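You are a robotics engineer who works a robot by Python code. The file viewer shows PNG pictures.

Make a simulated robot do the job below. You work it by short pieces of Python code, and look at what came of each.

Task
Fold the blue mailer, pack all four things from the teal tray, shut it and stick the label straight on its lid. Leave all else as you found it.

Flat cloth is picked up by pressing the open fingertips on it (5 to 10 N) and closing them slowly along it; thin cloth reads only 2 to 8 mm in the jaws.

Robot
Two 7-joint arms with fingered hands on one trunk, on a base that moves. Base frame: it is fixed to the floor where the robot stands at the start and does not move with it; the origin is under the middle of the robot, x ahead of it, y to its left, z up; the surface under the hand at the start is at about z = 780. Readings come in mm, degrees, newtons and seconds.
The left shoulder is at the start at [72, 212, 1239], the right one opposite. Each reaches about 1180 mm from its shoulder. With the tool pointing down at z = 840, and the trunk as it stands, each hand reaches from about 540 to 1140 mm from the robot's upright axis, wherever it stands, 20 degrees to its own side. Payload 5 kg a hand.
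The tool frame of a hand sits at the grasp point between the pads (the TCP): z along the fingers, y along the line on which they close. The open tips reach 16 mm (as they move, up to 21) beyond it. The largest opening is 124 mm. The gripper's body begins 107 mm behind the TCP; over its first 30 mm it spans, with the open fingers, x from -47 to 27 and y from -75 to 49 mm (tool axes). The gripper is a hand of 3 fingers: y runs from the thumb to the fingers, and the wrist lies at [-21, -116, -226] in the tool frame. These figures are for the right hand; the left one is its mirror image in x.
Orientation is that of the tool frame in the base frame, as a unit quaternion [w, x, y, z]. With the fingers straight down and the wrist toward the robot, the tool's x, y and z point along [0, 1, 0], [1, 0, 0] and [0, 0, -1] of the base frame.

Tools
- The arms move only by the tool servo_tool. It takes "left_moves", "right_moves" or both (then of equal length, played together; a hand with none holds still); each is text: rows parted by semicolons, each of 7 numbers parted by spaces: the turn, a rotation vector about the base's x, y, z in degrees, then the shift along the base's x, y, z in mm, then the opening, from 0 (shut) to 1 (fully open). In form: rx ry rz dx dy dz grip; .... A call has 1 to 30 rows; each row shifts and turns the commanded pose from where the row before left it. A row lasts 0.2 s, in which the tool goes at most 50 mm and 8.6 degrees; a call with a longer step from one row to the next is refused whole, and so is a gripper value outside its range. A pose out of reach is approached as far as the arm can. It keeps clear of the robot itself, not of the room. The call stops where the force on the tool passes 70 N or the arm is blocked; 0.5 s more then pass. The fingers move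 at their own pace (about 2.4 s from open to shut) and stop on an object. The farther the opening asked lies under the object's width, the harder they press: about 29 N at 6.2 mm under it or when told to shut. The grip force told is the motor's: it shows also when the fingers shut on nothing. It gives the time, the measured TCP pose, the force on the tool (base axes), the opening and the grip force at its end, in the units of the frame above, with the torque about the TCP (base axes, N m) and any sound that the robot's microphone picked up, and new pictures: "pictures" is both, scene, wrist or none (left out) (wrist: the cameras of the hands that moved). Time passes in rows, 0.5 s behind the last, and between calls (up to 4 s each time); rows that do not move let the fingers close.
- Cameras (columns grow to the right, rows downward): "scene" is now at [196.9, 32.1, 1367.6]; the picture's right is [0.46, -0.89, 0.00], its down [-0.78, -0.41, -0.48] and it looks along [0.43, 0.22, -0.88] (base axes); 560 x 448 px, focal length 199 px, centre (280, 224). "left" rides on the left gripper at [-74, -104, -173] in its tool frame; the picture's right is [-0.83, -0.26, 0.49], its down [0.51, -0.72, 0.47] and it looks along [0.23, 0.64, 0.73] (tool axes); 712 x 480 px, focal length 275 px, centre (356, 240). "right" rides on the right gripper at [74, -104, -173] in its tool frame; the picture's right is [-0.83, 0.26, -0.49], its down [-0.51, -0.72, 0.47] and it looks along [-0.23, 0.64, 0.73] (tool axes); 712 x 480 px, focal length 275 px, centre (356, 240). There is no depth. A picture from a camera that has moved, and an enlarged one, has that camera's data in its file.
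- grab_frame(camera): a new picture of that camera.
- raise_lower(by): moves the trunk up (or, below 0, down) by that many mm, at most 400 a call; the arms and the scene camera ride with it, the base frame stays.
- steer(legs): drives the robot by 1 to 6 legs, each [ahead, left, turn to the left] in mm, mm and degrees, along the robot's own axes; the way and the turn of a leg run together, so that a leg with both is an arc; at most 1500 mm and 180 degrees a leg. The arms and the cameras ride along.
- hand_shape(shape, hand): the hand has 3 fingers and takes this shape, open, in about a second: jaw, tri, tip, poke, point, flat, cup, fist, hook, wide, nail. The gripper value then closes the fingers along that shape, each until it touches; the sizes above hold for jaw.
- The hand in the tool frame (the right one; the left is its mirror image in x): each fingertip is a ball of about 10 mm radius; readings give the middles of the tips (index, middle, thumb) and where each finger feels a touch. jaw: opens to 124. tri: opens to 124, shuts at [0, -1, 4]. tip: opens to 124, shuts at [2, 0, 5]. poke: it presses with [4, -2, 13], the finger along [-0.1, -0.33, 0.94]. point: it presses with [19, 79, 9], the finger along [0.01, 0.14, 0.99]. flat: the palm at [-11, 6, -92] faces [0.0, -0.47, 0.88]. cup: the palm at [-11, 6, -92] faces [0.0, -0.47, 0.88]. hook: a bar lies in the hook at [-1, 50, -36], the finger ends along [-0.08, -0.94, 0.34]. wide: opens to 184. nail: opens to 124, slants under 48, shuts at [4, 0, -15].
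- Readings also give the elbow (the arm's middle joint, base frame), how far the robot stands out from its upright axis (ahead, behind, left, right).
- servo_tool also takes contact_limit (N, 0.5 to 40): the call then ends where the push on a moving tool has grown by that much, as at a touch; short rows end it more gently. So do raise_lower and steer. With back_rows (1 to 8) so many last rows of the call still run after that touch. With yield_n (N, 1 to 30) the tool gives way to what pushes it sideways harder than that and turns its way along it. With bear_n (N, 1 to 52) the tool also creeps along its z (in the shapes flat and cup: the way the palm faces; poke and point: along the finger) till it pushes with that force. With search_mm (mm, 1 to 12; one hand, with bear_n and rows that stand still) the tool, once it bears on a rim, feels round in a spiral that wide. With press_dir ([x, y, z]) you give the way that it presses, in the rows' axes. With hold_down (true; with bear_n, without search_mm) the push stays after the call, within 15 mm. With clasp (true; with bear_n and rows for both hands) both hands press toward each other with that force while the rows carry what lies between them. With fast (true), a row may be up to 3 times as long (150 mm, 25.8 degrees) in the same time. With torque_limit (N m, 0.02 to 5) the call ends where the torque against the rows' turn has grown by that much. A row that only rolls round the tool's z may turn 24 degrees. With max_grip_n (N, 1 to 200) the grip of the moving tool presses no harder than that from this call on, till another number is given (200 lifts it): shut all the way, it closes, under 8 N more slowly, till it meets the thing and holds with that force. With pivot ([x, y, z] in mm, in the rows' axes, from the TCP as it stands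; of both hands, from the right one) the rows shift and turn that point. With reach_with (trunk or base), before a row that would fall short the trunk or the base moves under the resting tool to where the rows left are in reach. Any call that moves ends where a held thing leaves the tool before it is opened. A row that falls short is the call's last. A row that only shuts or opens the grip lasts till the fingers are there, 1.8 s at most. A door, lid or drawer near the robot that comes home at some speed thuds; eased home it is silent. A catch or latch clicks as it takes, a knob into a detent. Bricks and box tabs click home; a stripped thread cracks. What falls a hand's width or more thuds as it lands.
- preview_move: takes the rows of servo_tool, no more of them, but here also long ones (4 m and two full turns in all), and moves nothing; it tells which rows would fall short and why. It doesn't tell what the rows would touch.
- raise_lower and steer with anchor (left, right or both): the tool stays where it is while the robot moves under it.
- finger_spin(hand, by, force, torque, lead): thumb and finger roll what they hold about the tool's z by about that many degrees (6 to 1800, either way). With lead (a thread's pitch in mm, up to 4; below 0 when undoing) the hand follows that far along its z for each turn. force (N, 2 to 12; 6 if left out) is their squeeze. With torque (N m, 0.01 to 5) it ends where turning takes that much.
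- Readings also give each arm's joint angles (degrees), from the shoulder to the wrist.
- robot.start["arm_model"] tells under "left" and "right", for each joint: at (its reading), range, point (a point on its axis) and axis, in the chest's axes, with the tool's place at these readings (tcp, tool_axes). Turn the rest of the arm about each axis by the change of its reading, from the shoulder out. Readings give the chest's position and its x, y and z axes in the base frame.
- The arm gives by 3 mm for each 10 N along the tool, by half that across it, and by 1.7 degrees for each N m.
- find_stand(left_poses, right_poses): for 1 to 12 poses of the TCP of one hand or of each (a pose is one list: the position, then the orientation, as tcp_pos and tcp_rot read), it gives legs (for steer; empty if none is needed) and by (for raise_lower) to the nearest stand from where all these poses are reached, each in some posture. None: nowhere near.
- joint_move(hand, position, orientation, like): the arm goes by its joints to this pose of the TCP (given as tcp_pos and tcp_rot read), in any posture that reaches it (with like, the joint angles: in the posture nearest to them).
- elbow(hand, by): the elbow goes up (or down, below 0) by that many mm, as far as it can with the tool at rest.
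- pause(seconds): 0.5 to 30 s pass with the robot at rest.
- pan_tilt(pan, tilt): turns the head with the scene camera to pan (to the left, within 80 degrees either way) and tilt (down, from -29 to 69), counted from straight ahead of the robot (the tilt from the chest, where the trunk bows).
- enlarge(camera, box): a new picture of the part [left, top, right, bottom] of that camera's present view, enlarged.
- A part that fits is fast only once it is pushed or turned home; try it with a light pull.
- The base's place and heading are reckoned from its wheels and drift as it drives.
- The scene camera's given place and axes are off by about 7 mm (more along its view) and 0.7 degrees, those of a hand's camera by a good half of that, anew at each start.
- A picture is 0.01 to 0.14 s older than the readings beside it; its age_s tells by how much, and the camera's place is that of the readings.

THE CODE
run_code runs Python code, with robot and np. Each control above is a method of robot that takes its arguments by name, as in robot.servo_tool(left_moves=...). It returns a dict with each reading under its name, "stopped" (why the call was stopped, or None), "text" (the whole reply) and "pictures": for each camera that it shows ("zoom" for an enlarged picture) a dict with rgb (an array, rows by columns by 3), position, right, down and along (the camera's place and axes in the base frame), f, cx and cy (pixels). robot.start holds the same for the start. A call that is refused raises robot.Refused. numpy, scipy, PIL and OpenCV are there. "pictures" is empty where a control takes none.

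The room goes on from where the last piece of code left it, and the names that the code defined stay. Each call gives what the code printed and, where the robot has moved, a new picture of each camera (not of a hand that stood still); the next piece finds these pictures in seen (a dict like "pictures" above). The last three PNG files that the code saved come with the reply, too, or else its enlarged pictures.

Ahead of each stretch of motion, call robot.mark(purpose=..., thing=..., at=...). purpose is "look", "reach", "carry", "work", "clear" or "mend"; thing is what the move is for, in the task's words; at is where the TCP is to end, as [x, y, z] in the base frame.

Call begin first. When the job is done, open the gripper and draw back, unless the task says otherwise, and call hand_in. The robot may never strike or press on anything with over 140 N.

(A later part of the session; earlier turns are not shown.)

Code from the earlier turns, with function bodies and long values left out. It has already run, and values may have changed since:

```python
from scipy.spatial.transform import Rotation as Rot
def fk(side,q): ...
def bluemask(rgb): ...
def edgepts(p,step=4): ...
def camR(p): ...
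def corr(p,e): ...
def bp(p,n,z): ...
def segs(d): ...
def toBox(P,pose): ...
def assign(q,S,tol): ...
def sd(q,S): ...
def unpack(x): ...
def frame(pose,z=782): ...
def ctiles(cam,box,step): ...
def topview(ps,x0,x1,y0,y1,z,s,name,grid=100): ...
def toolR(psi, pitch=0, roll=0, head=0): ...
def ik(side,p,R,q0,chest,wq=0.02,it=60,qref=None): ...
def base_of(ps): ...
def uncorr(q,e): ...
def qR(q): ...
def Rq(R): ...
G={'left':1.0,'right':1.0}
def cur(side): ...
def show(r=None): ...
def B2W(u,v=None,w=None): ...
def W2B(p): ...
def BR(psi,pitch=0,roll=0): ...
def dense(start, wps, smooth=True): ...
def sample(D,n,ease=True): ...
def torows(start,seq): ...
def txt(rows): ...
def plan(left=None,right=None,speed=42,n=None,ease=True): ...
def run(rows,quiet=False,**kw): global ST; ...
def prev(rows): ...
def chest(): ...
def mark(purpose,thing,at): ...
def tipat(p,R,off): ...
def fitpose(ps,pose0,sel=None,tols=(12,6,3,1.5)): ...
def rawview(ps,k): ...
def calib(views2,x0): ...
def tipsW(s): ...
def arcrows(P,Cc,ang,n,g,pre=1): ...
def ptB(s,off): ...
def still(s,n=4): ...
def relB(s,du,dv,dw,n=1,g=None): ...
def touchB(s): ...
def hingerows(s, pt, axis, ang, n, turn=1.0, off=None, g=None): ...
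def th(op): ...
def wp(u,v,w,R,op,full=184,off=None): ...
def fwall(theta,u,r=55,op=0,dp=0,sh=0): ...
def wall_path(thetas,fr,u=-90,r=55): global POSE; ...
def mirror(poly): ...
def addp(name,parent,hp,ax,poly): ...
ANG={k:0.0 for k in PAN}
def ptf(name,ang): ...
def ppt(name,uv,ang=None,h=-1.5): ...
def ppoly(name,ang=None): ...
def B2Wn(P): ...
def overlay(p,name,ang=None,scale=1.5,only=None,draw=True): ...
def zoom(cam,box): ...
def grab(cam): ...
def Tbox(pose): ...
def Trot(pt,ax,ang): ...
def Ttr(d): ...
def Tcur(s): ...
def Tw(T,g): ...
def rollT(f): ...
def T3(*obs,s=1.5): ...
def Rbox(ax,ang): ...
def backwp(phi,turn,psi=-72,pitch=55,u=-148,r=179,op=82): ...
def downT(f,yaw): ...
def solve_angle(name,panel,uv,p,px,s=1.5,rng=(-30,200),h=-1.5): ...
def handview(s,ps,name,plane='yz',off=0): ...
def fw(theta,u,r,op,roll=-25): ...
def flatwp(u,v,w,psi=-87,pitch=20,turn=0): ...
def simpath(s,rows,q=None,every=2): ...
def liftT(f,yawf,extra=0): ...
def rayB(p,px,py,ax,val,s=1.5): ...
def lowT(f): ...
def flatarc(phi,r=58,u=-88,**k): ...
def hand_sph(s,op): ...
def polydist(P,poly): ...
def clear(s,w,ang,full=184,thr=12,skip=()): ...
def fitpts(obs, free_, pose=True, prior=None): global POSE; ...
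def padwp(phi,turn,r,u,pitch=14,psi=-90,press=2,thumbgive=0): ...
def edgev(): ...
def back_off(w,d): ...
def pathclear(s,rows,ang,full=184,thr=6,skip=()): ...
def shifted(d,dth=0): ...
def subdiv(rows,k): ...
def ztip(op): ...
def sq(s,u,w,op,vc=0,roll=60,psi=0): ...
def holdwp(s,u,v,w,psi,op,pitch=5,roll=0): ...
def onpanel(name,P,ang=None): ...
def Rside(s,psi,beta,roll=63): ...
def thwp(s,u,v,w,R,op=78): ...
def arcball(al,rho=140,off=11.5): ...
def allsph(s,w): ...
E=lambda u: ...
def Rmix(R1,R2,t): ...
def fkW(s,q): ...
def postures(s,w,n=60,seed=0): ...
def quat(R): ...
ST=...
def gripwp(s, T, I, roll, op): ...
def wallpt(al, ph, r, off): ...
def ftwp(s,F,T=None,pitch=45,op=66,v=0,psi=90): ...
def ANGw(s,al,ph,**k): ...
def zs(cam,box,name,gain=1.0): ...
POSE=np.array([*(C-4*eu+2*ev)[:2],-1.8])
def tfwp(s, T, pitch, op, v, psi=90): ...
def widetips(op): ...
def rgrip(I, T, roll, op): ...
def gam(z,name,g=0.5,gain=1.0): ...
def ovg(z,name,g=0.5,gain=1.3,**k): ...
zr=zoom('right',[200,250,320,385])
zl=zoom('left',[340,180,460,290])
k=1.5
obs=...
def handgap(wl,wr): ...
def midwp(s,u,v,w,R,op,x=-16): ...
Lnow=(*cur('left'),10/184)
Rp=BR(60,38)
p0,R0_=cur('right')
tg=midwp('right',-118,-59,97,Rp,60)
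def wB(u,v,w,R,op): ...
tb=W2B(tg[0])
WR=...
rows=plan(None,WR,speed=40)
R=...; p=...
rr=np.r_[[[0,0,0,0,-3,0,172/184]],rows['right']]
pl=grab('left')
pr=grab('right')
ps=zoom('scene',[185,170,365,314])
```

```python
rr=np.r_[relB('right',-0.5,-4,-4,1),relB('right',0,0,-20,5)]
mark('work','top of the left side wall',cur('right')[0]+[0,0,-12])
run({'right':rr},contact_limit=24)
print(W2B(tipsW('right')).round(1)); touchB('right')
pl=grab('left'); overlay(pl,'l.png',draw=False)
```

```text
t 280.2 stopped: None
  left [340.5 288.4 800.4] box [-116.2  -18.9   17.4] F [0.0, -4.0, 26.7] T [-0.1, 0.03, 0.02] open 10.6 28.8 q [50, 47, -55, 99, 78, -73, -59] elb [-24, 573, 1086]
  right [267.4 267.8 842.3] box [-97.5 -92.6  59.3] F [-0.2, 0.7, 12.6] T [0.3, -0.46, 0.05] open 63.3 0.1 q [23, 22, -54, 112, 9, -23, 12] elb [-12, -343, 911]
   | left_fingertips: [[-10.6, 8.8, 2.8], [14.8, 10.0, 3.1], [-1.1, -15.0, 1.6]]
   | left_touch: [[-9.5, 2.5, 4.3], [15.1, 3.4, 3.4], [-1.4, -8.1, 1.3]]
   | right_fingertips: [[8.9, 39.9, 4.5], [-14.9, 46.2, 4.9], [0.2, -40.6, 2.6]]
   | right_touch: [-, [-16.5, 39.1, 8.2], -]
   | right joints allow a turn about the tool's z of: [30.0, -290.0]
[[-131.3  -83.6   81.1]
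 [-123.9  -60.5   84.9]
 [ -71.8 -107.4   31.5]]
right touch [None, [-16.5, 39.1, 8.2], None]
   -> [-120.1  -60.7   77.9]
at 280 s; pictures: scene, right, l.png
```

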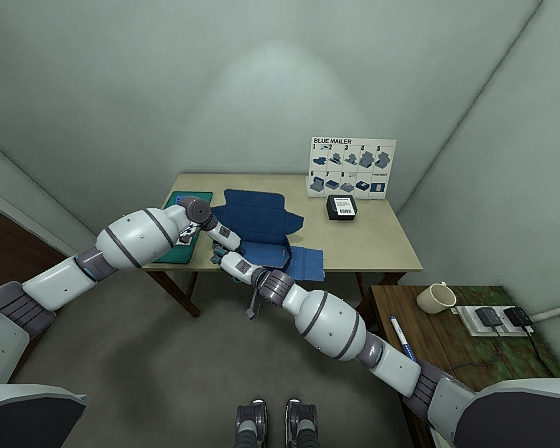

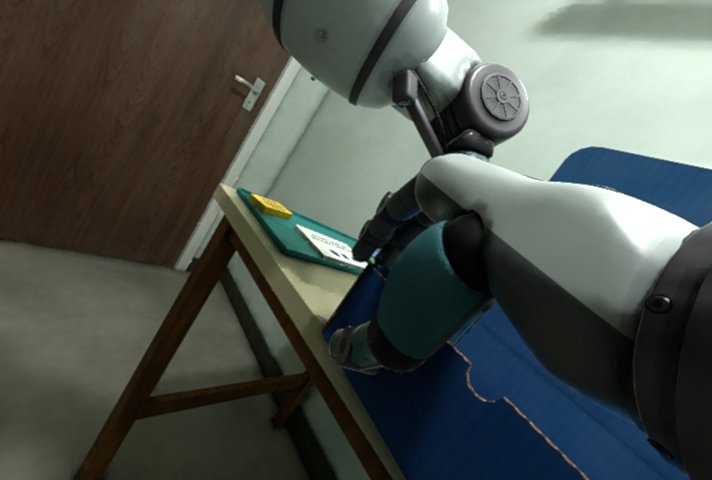

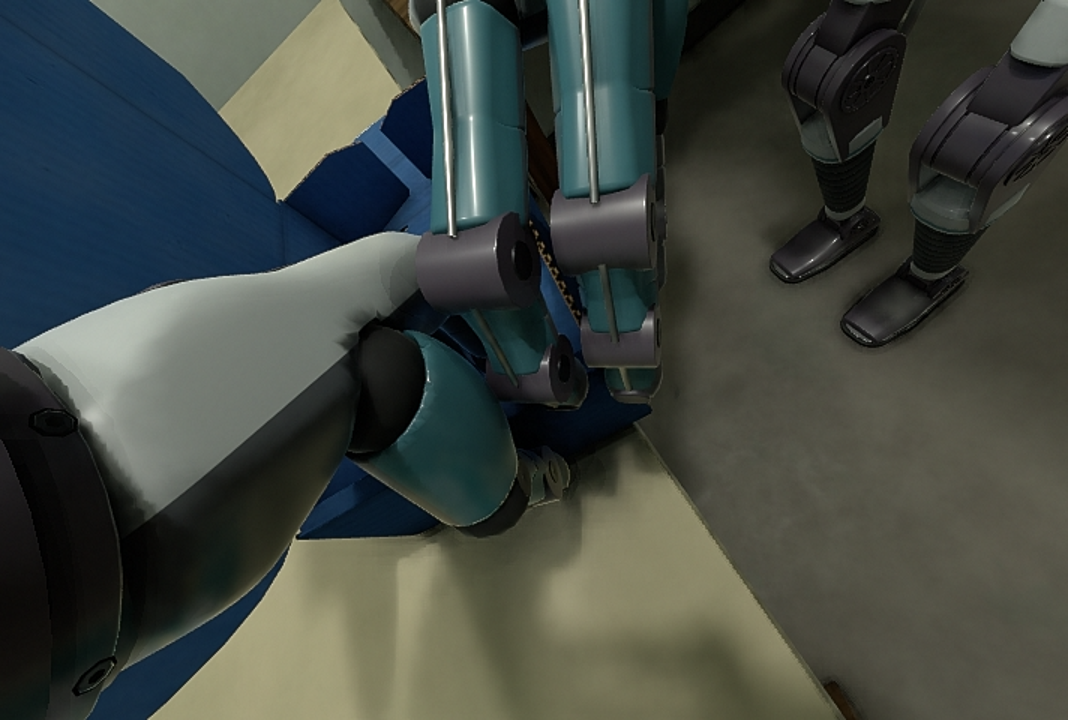

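```python
rr=np.r_[relB('right',2,-0.5,12,1),relB('right',7,-1,3,1),relB('right',1,0,-5,1),relB('right',3,1,-20,5)]
mark('work','top of the left side wall',cur('right')[0]+[0,-10,-3])
run({'right':rr[:3]},quiet=True)
run({'right':rr[3:]},contact_limit=28)
print(W2B(tipsW('right')).round(1)); touchB('right')
pl=grab('left'); overlay(pl,'l.png',draw=False)
```

```text
t 282.9 stopped: None
  left [338.6 288.2 800.7] box [-116.   -20.8   17.7] F [2.6, -3.0, 23.8] T [-0.08, 0.03, 0.15] open 10.4 29.4 q [50, 47, -55, 99, 78, -73, -59] elb [-24, 573, 1086]
  right [263.4 255.6 845.1] box [-85.4 -96.9  62.1] F [-4.9, -0.3, 33.7] T [1.09, -1.21, 0.16] open 64.1 0.0 q [22, 24, -54, 112, 8, -19, 13] elb [-21, -362, 914]
   | left_fingertips: [[-10.6, 8.8, 2.8], [14.8, 10.0, 3.1], [0.0, -14.3, 2.1]]
   | left_touch: [[-10.4, 2.6, 3.4], [14.6, 3.5, 3.6], [0.2, -6.8, 1.6]]
   | right_fingertips: [[8.9, 39.9, 4.5], [-14.9, 46.4, 5.3], [0.2, -40.6, 2.6]]
   | right_touch: [-, [-14.7, 45.0, 16.4], -]
   | right joints allow a turn about the tool's z of: [30.0, -280.0]
[[-118.5  -88.7   85.2]
 [-111.4  -65.4   89.3]
 [ -60.5 -110.8   33.1]]
right touch [None, [-14.7, 45.0, 16.4], None]
   -> [-117.   -62.4   80. ]
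at 283 s; pictures: scene, right, l.png
```

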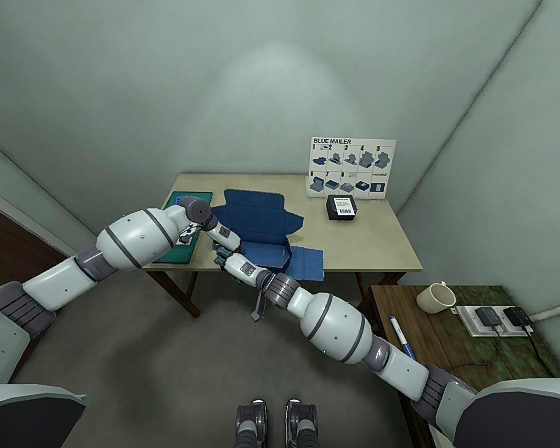

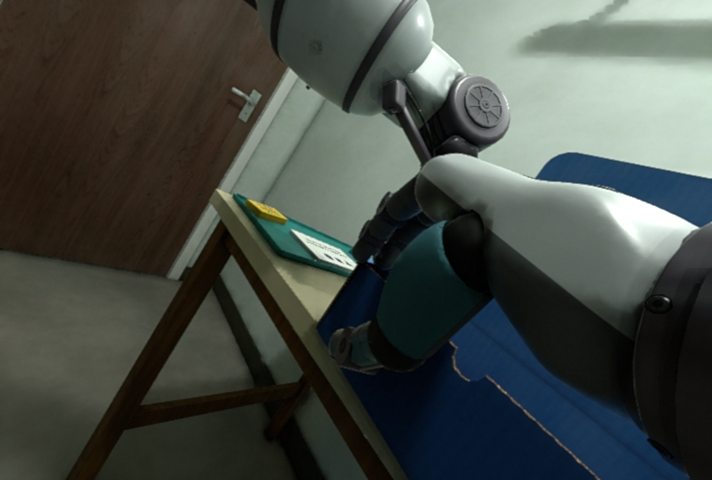

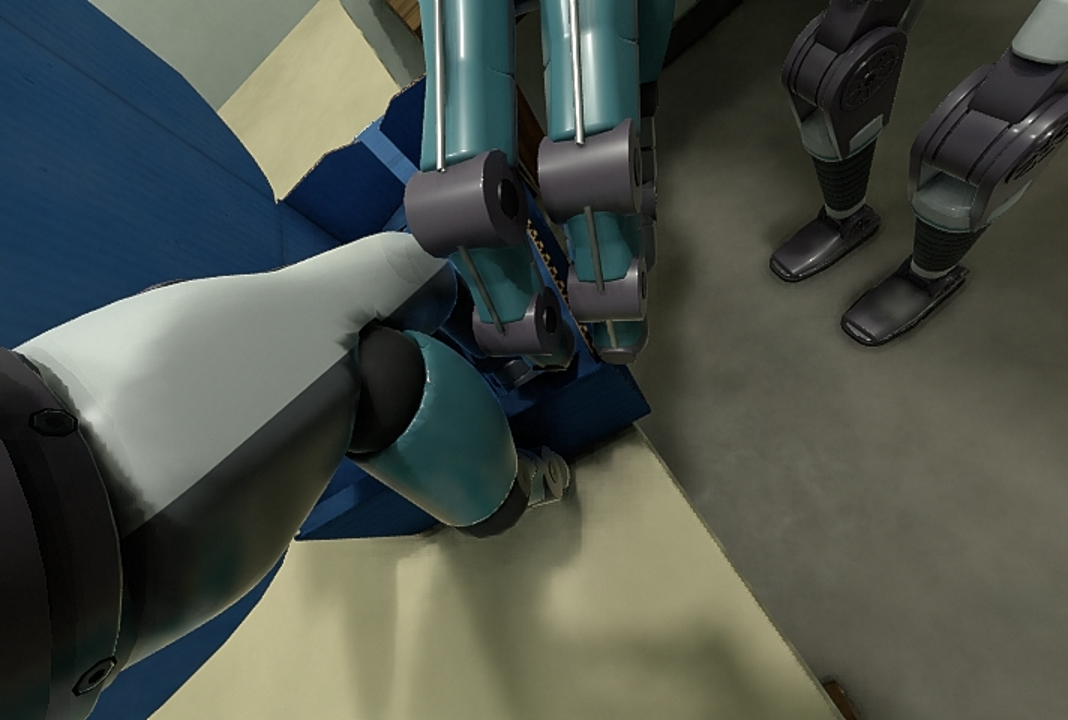

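```python
rl=np.r_[relB('left',0,0,5,2,g=0),relB('left',0,0,0,3,g=0)]
run({'left':rl},max_grip_n=9)
print(W2B(tipsW('left')).round(1)); print(W2B(tipsW('right')).round(1)); touchB('right')
zl=zoom('left',[300,190,460,310]); gam(zl,'l.png',0.6,1.3)
zsn=zoom('scene',[215,225,275,285]); gam(zsn,'s.png',0.6,1.2)
```

```text
t 284.4 stopped: None
  left [338.5 288.8 799.6] box [-116.6  -20.9   16.6] F [1.4, -3.2, 8.6] T [-0.05, 0.02, 0.05] open 11.9 8.9 q [50, 47, -55, 99, 78, -73, -59] elb [-24, 573, 1086]
  right [263.6 258.1 846.2] box [-87.9 -96.6  63.2] F [-4.9, 3.8, 37.2] T [1.04, -1.28, 0.26] open 61.9 0.2 q [23, 24, -54, 112, 8, -19, 13] elb [-13, -360, 914]
   | left_mean force: [0.95, -2.98, 10.37]
   | left_fingertips: [[-7.4, 10.2, 3.9], [15.5, 12.5, 4.7], [1.0, -15.1, 2.2]]
   | left_touch: [[-8.9, 4.8, 8.4], [16.2, 4.6, 5.2], [0.3, -7.4, 1.0]]
   | right_mean force: [-4.63, 2.63, 36.56]
   | right_fingertips: [[8.9, 39.9, 4.5], [-16.1, 43.5, 3.8], [0.2, -40.6, 2.6]]
   | right_touch: [-, [-15.2, 41.0, 16.4], -]
   | left joints allow a turn about the tool's z of: [150.0, -140.0]
[[-107.4  -28.3   10.7]
 [-105.3   -5.4    9.6]
 [-131.8  -19.9   17.5]]
[[-121.   -88.6   86.3]
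 [-110.6  -65.9   89.8]
 [ -63.  -110.4   34.1]]
right touch [None, [-15.2, 41.0, 16.4], None]
   -> [-116.6  -63.2   78.7]
at 284 s; pictures: scene, l.png, s.png
```

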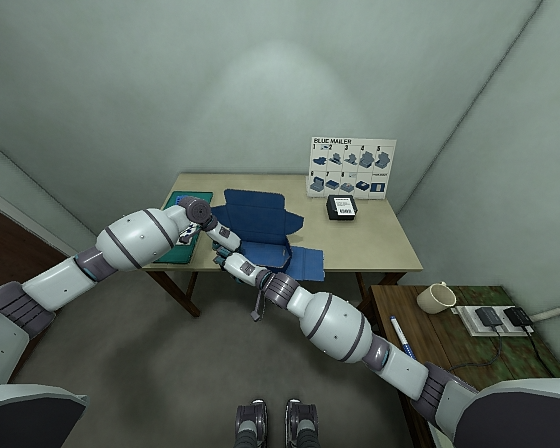

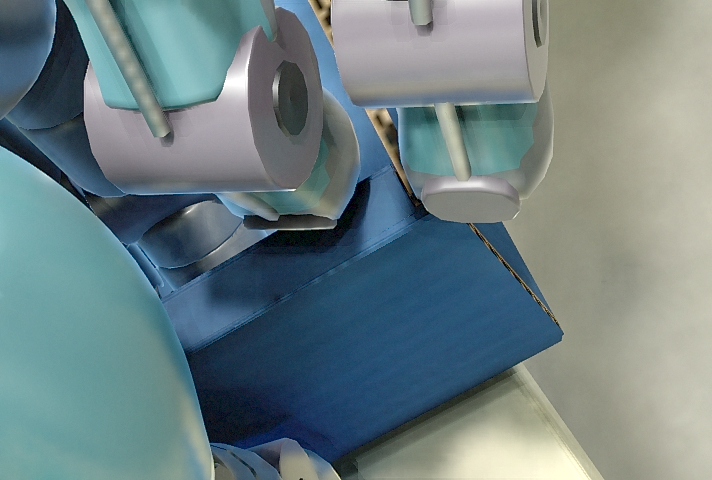

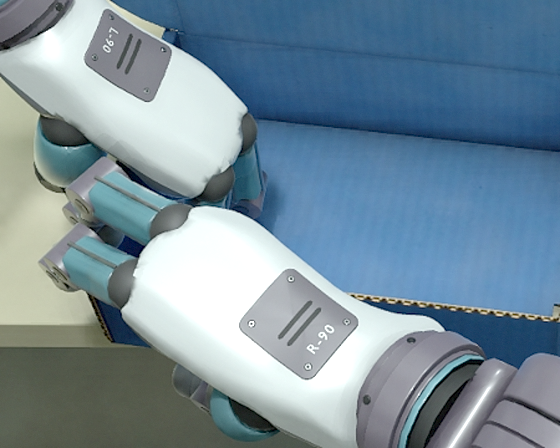

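```python
zl2=zoom('left',[365,210,425,255]); gam(zl2,'l.png',0.5,1.4)
zl3=zoom('left',[190,310,290,380]); gam(zl3,'l2.png',0.5,1.3)
zsn=zoom('scene',[222,222,252,252]); gam(zsn,'s.png',0.6,1.2)
print(zl2['f'],zl2['rgb'].shape,W2B(zl2['position']))
```

```text
2932.2 (480, 712, 3) [-184.0456053   -92.26822058  208.00500958]
at 284 s; pictures: l.png, l2.png, s.png
```

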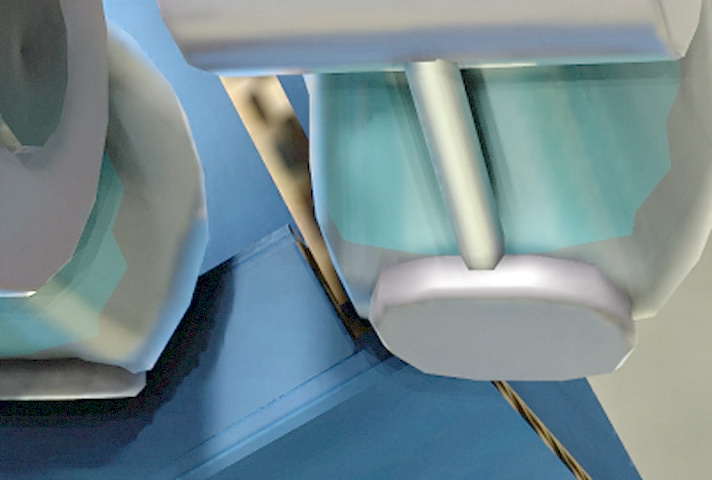

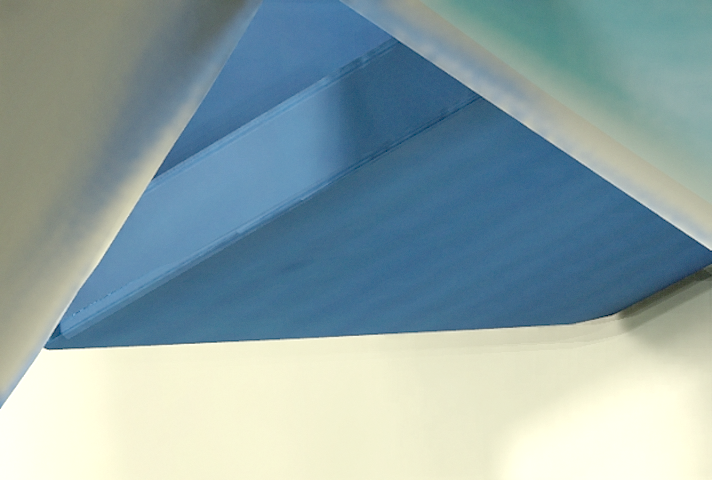

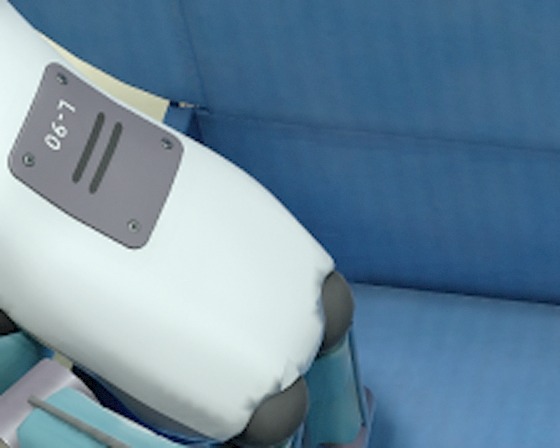

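```python
rl=np.r_[relB('left',0,0,2,2,g=0),relB('left',0,0,0,4,g=0)]
rr=np.r_[relB('right',0,0,0,2),relB('right',-1,0,-7,3),relB('right',0,0,0,1)]
run({'left':rl,'right':rr},max_grip_n=4)
print(W2B(tipsW('left')).round(1)); print(W2B(tipsW('right')).round(1)); touchB('right')
zl4=zoom('left',[365,210,425,255]); gam(zl4,'l.png',0.5,1.4)
```

```text
t 285.8 stopped: None
  left [338.4 288.8 799.5] box [-116.6  -21.    16.5] F [4.1, -2.7, 5.7] T [-0.03, -0.02, 0.01] open 12.6 4.3 q [50, 47, -55, 99, 78, -73, -59] elb [-24, 573, 1086]
  right [264.8 257.8 845.5] box [-87.6 -95.4  62.5] F [-4.6, 3.6, 45.6] T [1.24, -1.58, 0.26] open 62.6 0.1 q [22, 24, -54, 112, 8, -17, 13] elb [-16, -361, 915]
   | left_fingertips: [[-8.5, 11.3, 4.3], [15.6, 12.9, 4.4], [-0.9, -15.7, 3.0]]
   | left_touch: [[-12.2, 8.0, 10.6], [16.0, 3.0, 6.0], [-0.2, -7.0, 1.2]]
   | right_fingertips: [[8.9, 39.9, 4.5], [-15.8, 44.2, 5.7], [0.2, -40.6, 2.6]]
   | right_touch: [-, [-16.5, 41.4, 15.9], -]
   | left joints allow a turn about the tool's z of: [150.0, -150.0]
   | right joints allow a turn about the tool's z of: [30.0, -280.0]
[[-106.4  -29.5   10. ]
 [-104.9   -5.4    9.7]
 [-132.6  -21.9   16.7]]
[[-120.4  -87.8   86.1]
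 [-111.8  -64.4   88.8]
 [ -63.  -108.7   33. ]]
right touch [None, [-16.5, 41.4, 15.9], None]
   -> [-115.6  -61.2   79.4]
at 286 s; pictures: scene, l.png
```

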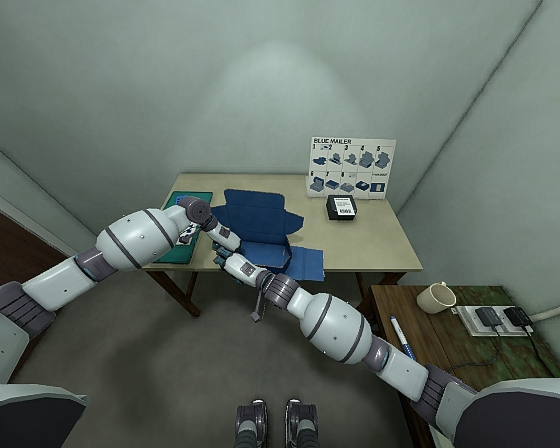

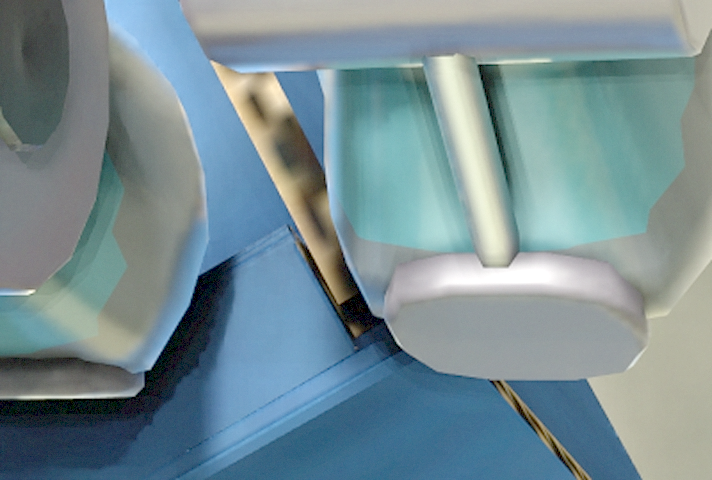

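```python
def run(rows,quiet=False,**kw):
    global ST
    n=len(next(iter(rows.values())))
    k=int(np.ceil(n/30)); m=int(np.ceil(n/k))
    for i in range(0,n,m):
        ST=robot.servo_tool(**{s+'_moves':txt(r[i:i+m]) for s,r in rows.items()},**kw)
        for s,r in rows.items(): G[s]=float(np.clip(r[i:i+m][-1,6],0,1))
        for key in ST:
            if 'sound' in key or 'hear' in key or 'mic' in key: print('SOUND',key,ST[key])
        if quiet:
            for l in ST['text'].split('\n'):
                if 'click' in l or 'thud' in l or 'sound' in l: print('SOUND',l)
        if ST['stopped']: break
    if not quiet: show()
    elif ST['stopped']: print('stopped',ST['stopped'])
    return ST
rr=np.r_[relB('right',1,-1,22,2),relB('right',22,-22,16,2),relB('right',0,0,0,1)]
rl=np.r_[relB('left',0,0,2,2,g=0),relB('left',10,0,3,3,g=36/184)]
mark('clear','left side wall of the blue mailer',cur('right')[0]+[-20,-20,30])
run({'left':rl,'right':rr},max_grip_n=200)
print(W2B(tipsW('left')).round(1))
zl4=zoom('left',[300,190,460,310]); gam(zl4,'l.png',0.6,1.3)
zsn=zoom('scene',[215,225,275,285]); gam(zsn,'s.png',0.6,1.2)
```

```text
t 288.0 stopped: None
  left [341.  279.7 804.4] box [-107.4  -18.7   21.4] F [-0.5, -0.6, 8.9] T [-0.2, 0.12, -0.02] open 38.5 0.1 q [50, 47, -55, 99, 77, -73, -58] elb [-22, 570, 1086]
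  right [244.  231.  856.7] box [ -61.4 -117.    73.7] F [-0.2, -0.5, -0.8] T [0.04, -0.02, 0.02] open 59.2 0.0 q [21, 27, -53, 118, 8, -25, 14] elb [-28, -384, 921]
   | left_fingertips: [[-8.2, 27.8, 4.4], [15.8, 28.1, 4.3], [-0.2, -29.5, 3.9]]
   | left_touch: [[-13.1, 29.4, 16.2], [16.1, 19.9, 8.7], -]
   | right_fingertips: [[8.9, 39.9, 4.5], [-15.1, 39.1, 5.1], [0.2, -40.6, 2.6]]
   | left joints allow a turn about the tool's z of: [150.0, -100.0]
   | right joints allow a turn about the tool's z of: [30.0, -120.0]
[[ -81.   -26.8   11.7]
 [ -80.7   -2.8   11.7]
 [-137.1  -18.9   23.3]]
at 288 s; pictures: scene, right, left, l.png, s.png
```

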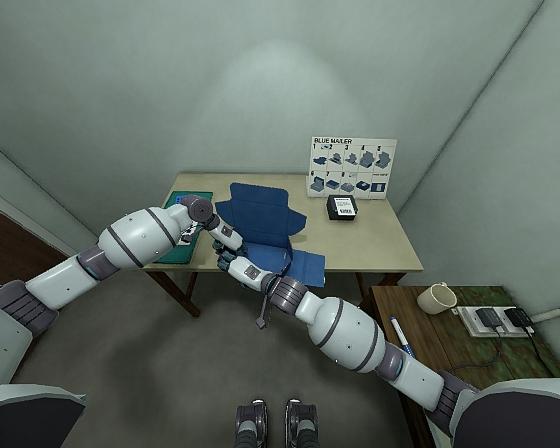

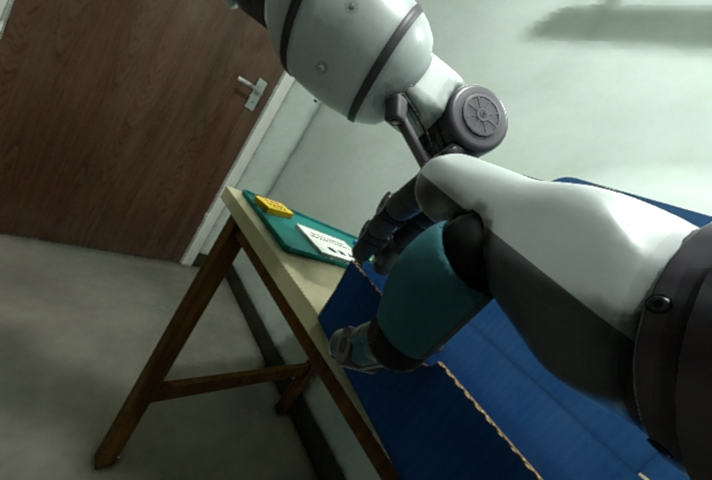

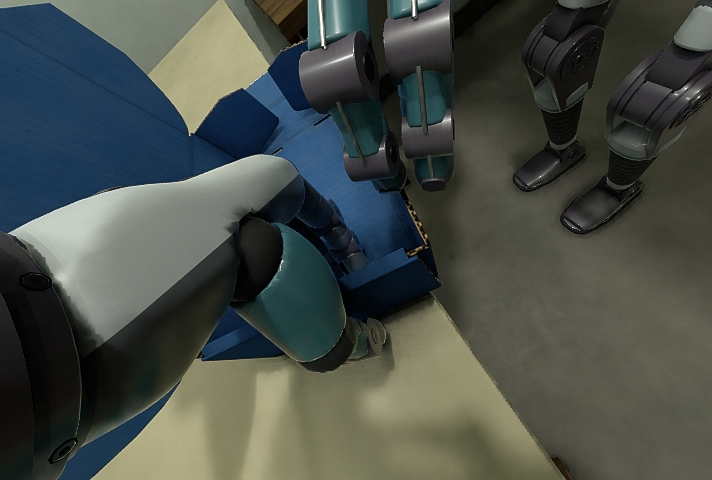

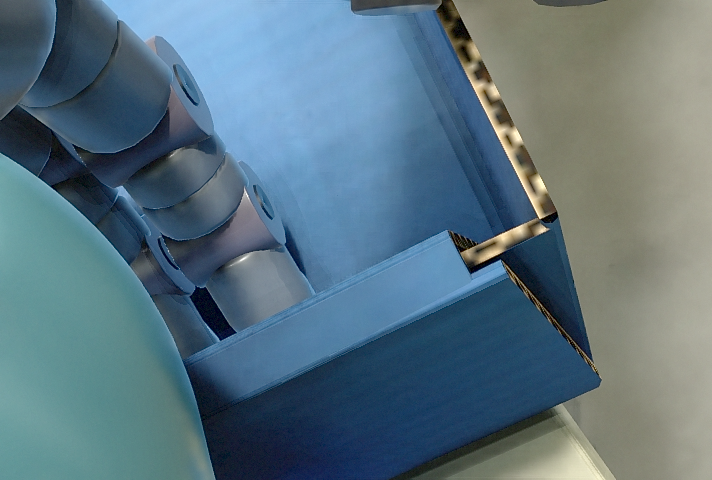

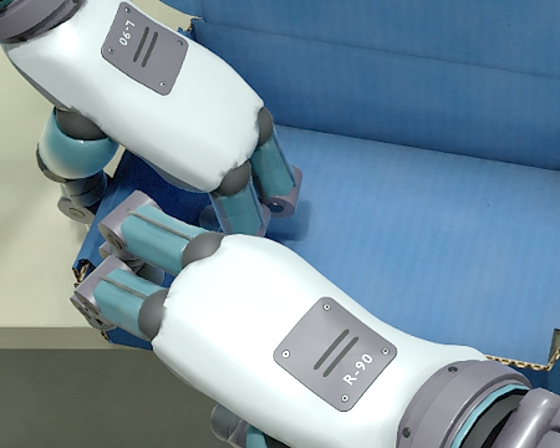

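```python
zl=zoom('left',[215,70,375,180]); gam(zl,'l.png',0.7,1.2)
zsn=zoom('scene',[275,240,305,280]); gam(zsn,'s.png',0.7,1.2)
ps=zoom('scene',[185,170,365,314]); overlay(ps,'s2.png',draw=False)
```

```text
at 288 s; pictures: l.png, s.png, s2.png
```

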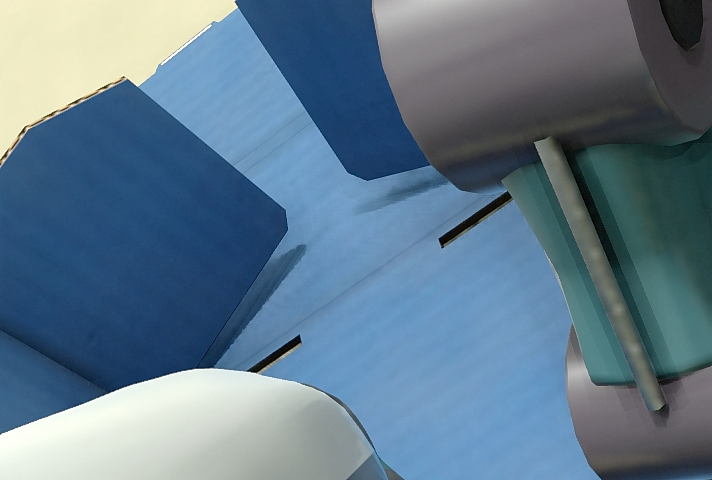

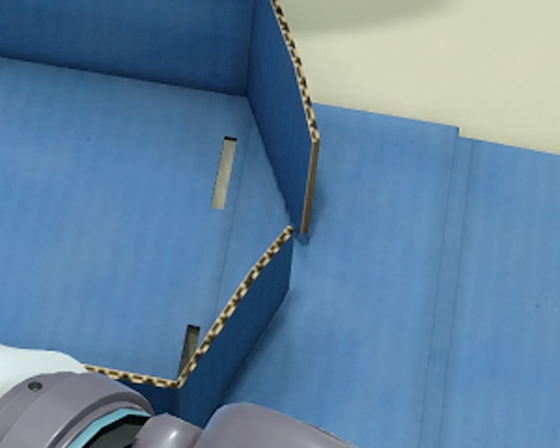

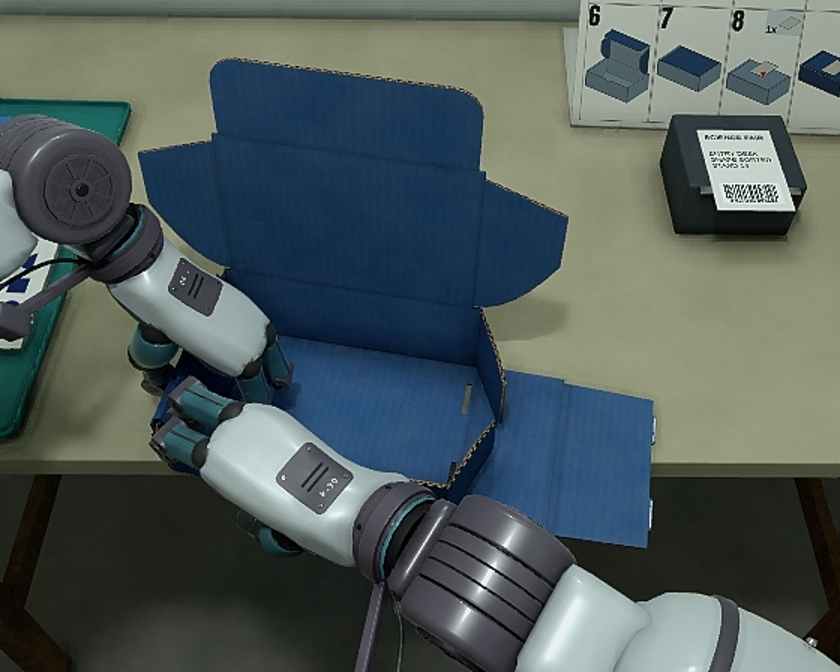

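```python
k=1.5
ANG.update(oL=85,sL=45,iL=115,F=83,B=83)
obs=[(zl4,505*k,265*k,'oL',(-198.5,-77.3)),(zl4,600*k,380*k,'oL',(-120.3,-77.3)),(zl4,553*k,217*k,'F',(-117.3,-153.8)),
(zsn,458*k,127*k,'oR',(198.5,77.3)),(zsn,180*k,383*k,'F',(117.3,-153.8)),(zsn,236*k,138*k,'base',(116.5,56)),(zsn,199*k,325*k,'base',(116.5,-24)),
(ps,139,151,'fL',(-177.6,272)),(ps,568,216,'fR',(177.6,272)),(ps,653,402,'iR',(280.5,70.4)),(ps,647,547,'iR',(280.5,-70.4)),(ps,483,307,'B',(117.3,154))]
fitpts(obs,['F','B','oL'])
overlay(ps,'s.png'); print(W2B(tipsW('left')).round(1))
c1=rgrip((106,98,52),(116,-104,57),67,184)
p0,R0_=cur('right'); Rc=c1[1]; cb=W2B(c1[0]); print(cb,W2B(p0))
WR=[wB(40,-140,100,Rmix(Rc,R0_,0.8),90),wB(165,-110,98,Rmix(Rc,R0_,0.4),140),wB(182,-35,66,Rmix(Rc,R0_,0.12),180),wB(140,cb[1],cb[2]+4,Rc,184),c1]
rows=plan(None,WR,speed=40)
print(len(rows['right'])); print(rows['right'].round(1))
pathclear('right',rows['right'],ANG,thr=4); simpath('right',rows['right'],every=3)
```

```text
pose [354.5 170.7  -2.2] {'F': 83.0, 'B': 81.8, 'oL': 89.3} res [1.1 0.2 0.9 0.9 0.7 0.8 1.1 1.5 1.9 1.3 0.5 0.8]
[[-8.15e+01 -2.41e+01  1.17e+01]
 [-8.28e+01 -1.00e-01  1.17e+01]
 [-1.38e+02 -1.98e+01  2.33e+01]]
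psi,beta [ 1.6 -3.6] res [-0.   0.7 -0.   0.  -0.7  0. ]
[95.34185282 -3.34799438 44.02317668] [ -56.06092161 -112.710731     73.7       ]
15
[[  1.7   2.9  -1.5  -6.9 -21.2   5.9   0.4]
 [  2.9   5.   -2.5 -11.7 -36.   10.    0.4]
 [  2.8   4.8  -2.4 -11.4 -35.    9.7   0.5]
 [  3.1   5.3  -2.6   3.8 -26.2   0.4   0.5]
 [  3.1   5.3  -2.6   5.1 -25.3  -0.4   0.6]
 [  3.    5.1  -2.6   4.9 -24.7  -0.4   0.6]
 [  3.1   5.3  -2.6   5.1 -25.3  -0.4   0.7]
 [  3.1   5.3  -2.6   5.1 -25.3  -0.4   0.8]
 [  3.    5.1  -2.6  19.5  -7.1  -8.3   0.8]
 [  3.1   5.3  -2.6  21.3  -5.7  -9.2   0.9]
 [  3.    5.1  -2.6  20.8  -5.5  -8.9   0.9]
 [  3.1   5.3  -2.6  21.7   7.  -10.3   1. ]
 [  3.1   5.3  -2.6  22.3  27.4 -12.1   1. ]
 [  0.3   0.5  -0.3   3.3  30.2  -3.7   1. ]
 [  0.    0.    0.    0.7  17.2  -1.5   1. ]]
  row 14 [(-2, 'Idip', 'B'), (-2, 'Idip', 'eBR')]
0 [18, 29, -51, 121, 10, -25, 16] 0.0 elb [-45, -401, 924] wr [145, -3, 967]
3 [7, 38, -40, 128, 18, -22, 28] 0.0 elb [-108, -480, 960] wr [124, -104, 978]
6 [1, 45, -31, 128, 29, -16, 39] 0.0 elb [-134, -532, 1000] wr [135, -181, 969]
9 [2, 47, -29, 122, 42, -13, 49] 0.0 elb [-119, -543, 1012] wr [174, -218, 944]
12 [9, 38, -30, 112, 49, -18, 58] 0.0 elb [-94, -484, 964] wr [230, -187, 908]
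14 [9, 31, -29, 110, 44, -22, 58] 0.0 elb [-97, -433, 931] wr [234, -139, 903]
at 288 s; pictures: s.png
```

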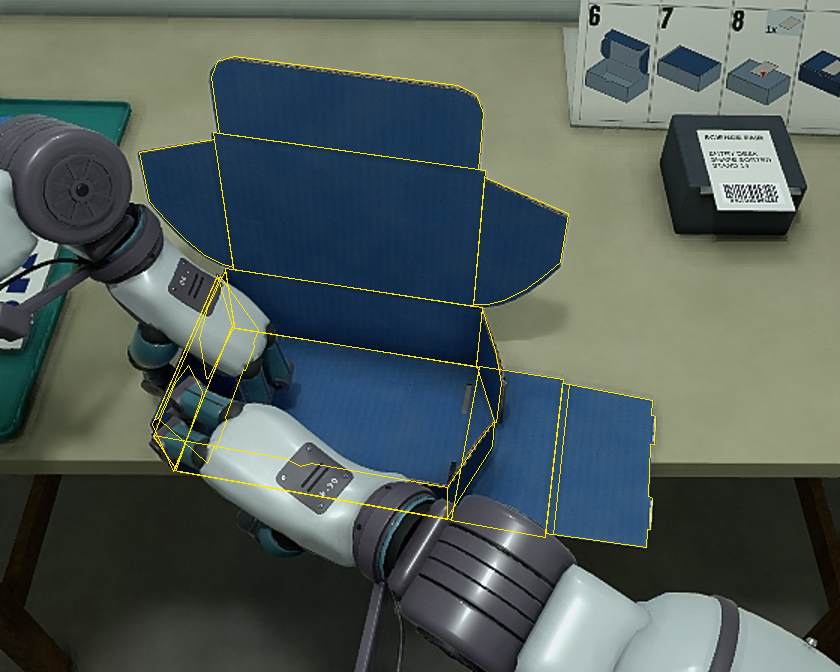

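```python
c1=rgrip((108,100,51),(115,-102.5,56),67,184); cb=W2B(c1[0])
WR=[wB(40,-140,100,Rmix(Rc,R0_,0.8),110),wB(165,-110,98,Rmix(Rc,R0_,0.4),165),wB(182,-35,66,Rmix(Rc,R0_,0.12),184),wB(140,cb[1],cb[2]+4,c1[1],184),c1]
rows=plan(None,WR,speed=40)
pathclear('right',rows['right'],ANG,thr=3)
mark('mend','long walls of the blue mailer',c1[0])
run(rows)
print(W2B(tipsW('right')).round(1)); touchB('right')
pr=grab('right'); overlay(pr,'r.png')
zr=zoom('right',[200,250,320,385]); gam(zr,'r2.png',0.5,1.3)
ps=zoom('scene',[185,170,365,314]); overlay(ps,'s.png')
```

```text
psi,beta [ 0.7 -3.6] res [-0.   0.5 -0.   0.  -0.5  0. ]
  row 15 [(1, 'Idip', 'B'), (1, 'Idip', 'eBR')]
t 292.4 stopped: None
  left [340.9 280.2 803.6] box [-108.9  -17.7   20.6] F [0.4, 3.9, 11.2] T [-0.23, 0.16, 0.01] open 36.8 0.0 q [50, 47, -55, 99, 77, -74, -58] elb [-20, 574, 1082]
  right [349.8  74.  824.5] box [96.8 -1.  41.5] F [0.2, -1.3, 0.1] T [0.01, 0.02, -0.1] open 183.4 0.1 q [9, 30, -29, 110, 43, -22, 59] elb [-99, -428, 931]
   | left_fingertips: [[-9.3, 27.3, 5.3], [16.3, 26.7, 4.0], [-0.1, -28.9, 3.5]]
   | left_touch: [[-14.1, 27.5, 15.8], -, [0.5, -20.2, 2.5]]
   | right_fingertips: [[8.3, 102.1, -20.8], [-15.7, 101.4, -17.8], [0.1, -101.9, -18.9]]
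   | right_touch: [[10.5, 97.4, -13.1], -, -]
   | right joints allow a turn about the tool's z of: [140.0, -320.0]
[[ 111.4  102.1   50.3]
 [ 118.    99.9   27.1]
 [ 115.5 -102.    55.8]]
right touch [[10.5, 97.4, -13.1], None, None]
   -> [103.5  97.2  49.7]
at 293 s; pictures: scene, right, left, r.png, r2.png, s.png
```

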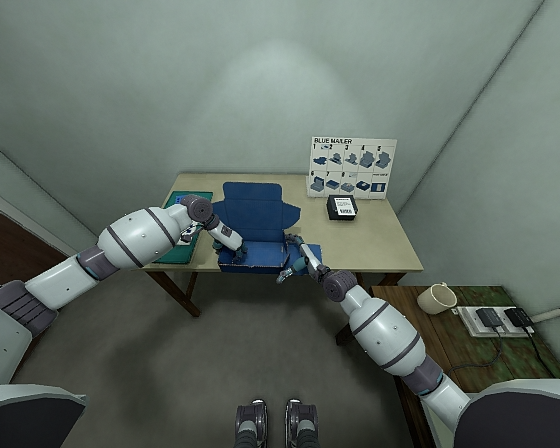

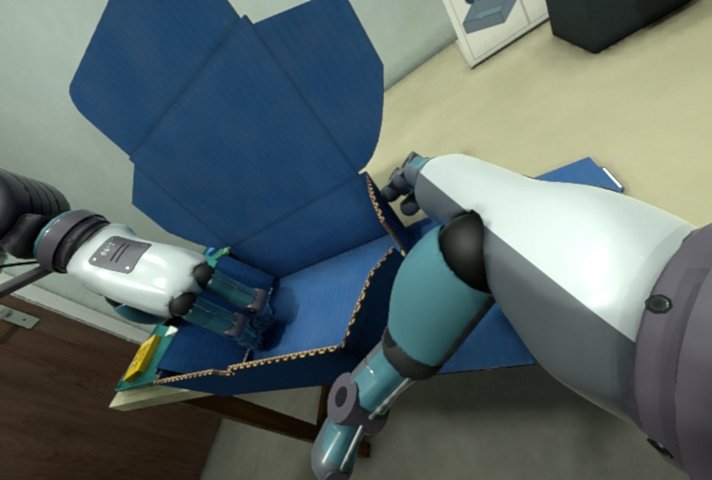

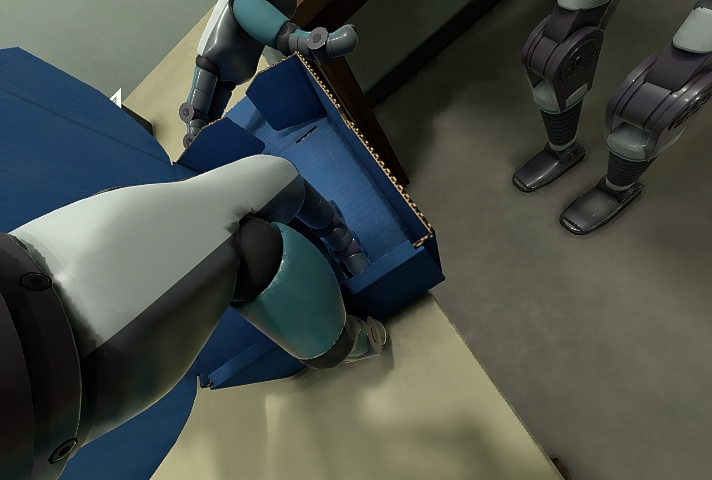

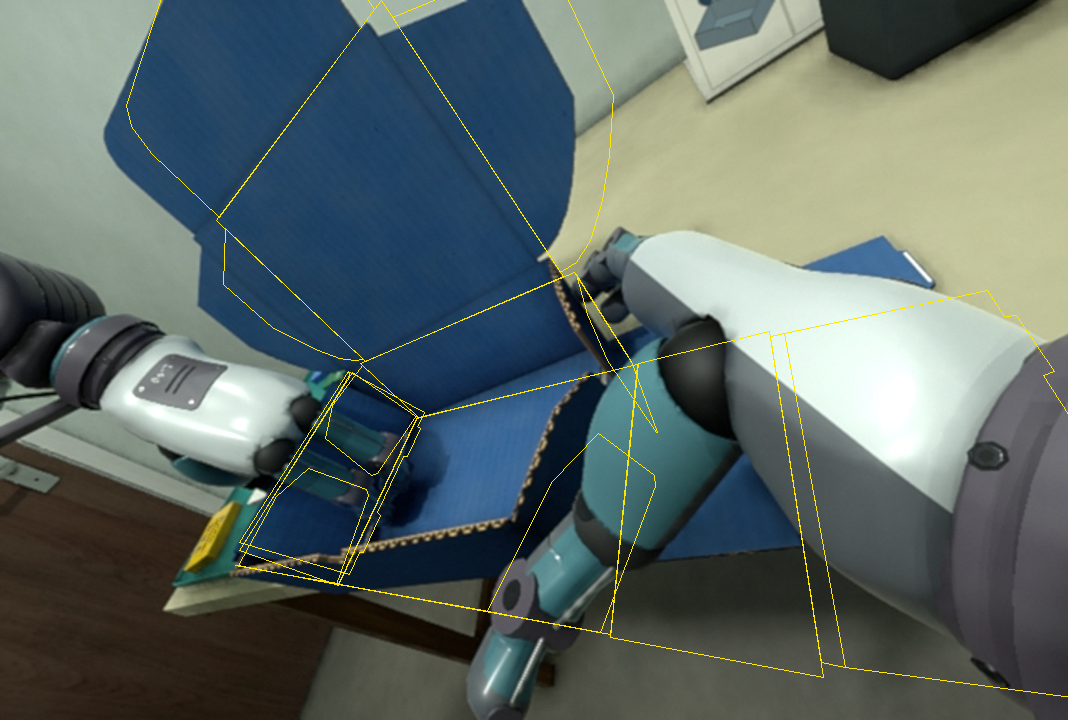

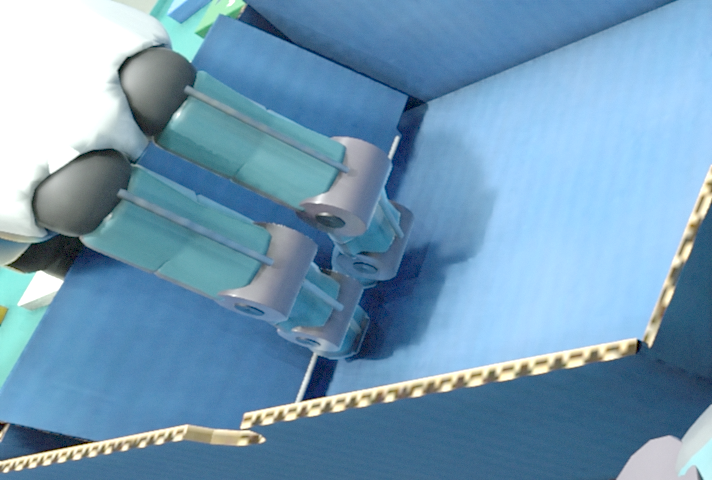

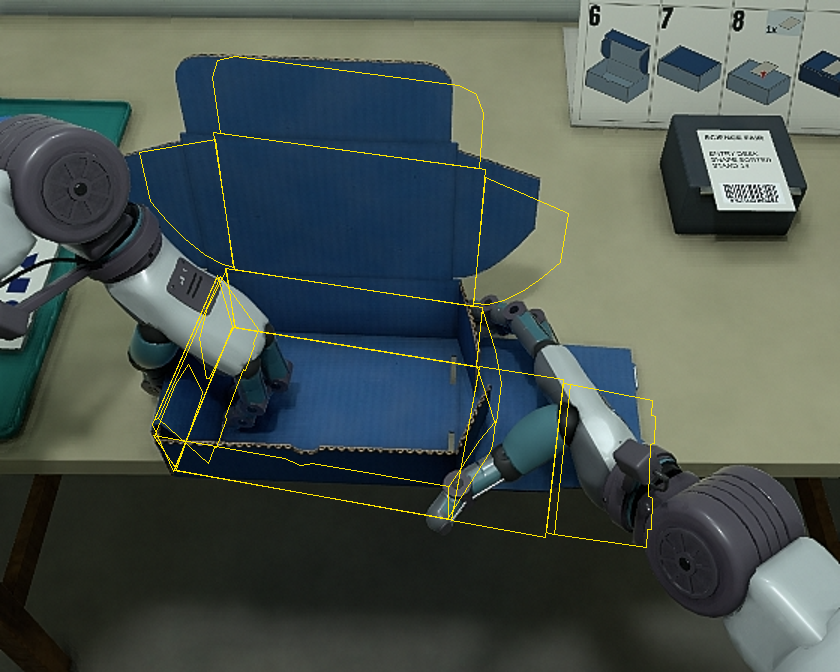

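```python
obs=[(ps,540,178,'fR',(177.6,272)),(ps,537,222,'fR',(177.6,220)),(ps,630,348,'iR',(280.5,70.4)),(ps,461,279,'B',(117.3,154)),(ps,459,451,'F',(117.3,-153.8)),(ps,156,438,'F',(-117.3,-153.8)),(ps,176,471,'F',(-117.3,-76.3)),(ps,181,133,'lid',(-109.5,303)),(ps,457,143,'lid',(109.5,303)),
(pr,516,520,'F',(117.3,-153.8)),(pr,550,258,'B',(117.3,154)),(pr,884,237,'iR',(280.5,70.4)),(pr,233,574,'F',(-117.3,-153.8)),(pr,590,373,'eFR',(189,-136)),
(zr,408*k,96*k,'iL',(-280.5,70.4)),(zr,220*k,15*k,'iL',(-205,73.3)),(zr,427*k,103*k,'base',(-110,74.8))][:-1]
fitpts(obs,['F','B','iL','eFR','sL'])
overlay(ps,'s.png'); overlay(pr,'r.png')
print(W2B(tipsW('left')).round(1)); print(W2B(tipsW('right')).round(1)); touchB('right')
```

```text
pose [367.8 180.    6.3] {'F': 82.3, 'B': 82.4, 'iL': 122.1, 'eFR': 68.5, 'sL': 36.2} res [1.  2.9 0.7 0.2 1.6 2.8 3.7 0.7 0.5 1.5 0.9 1.1 1.1 1.  0.8 0.9]
[[ -77.6  -27.1   10.1]
 [ -75.9   -1.6   11.5]
 [-131.5  -13.6   22.8]]
[[ 133.    70.3   50.3]
 [ 139.2   67.2   27.1]
 [ 107.  -132.1   55.8]]
right touch [[10.5, 97.4, -13.1], None, None]
   -> [124.5  66.7  49.7]
at 293 s; pictures: s.png, r.png
```

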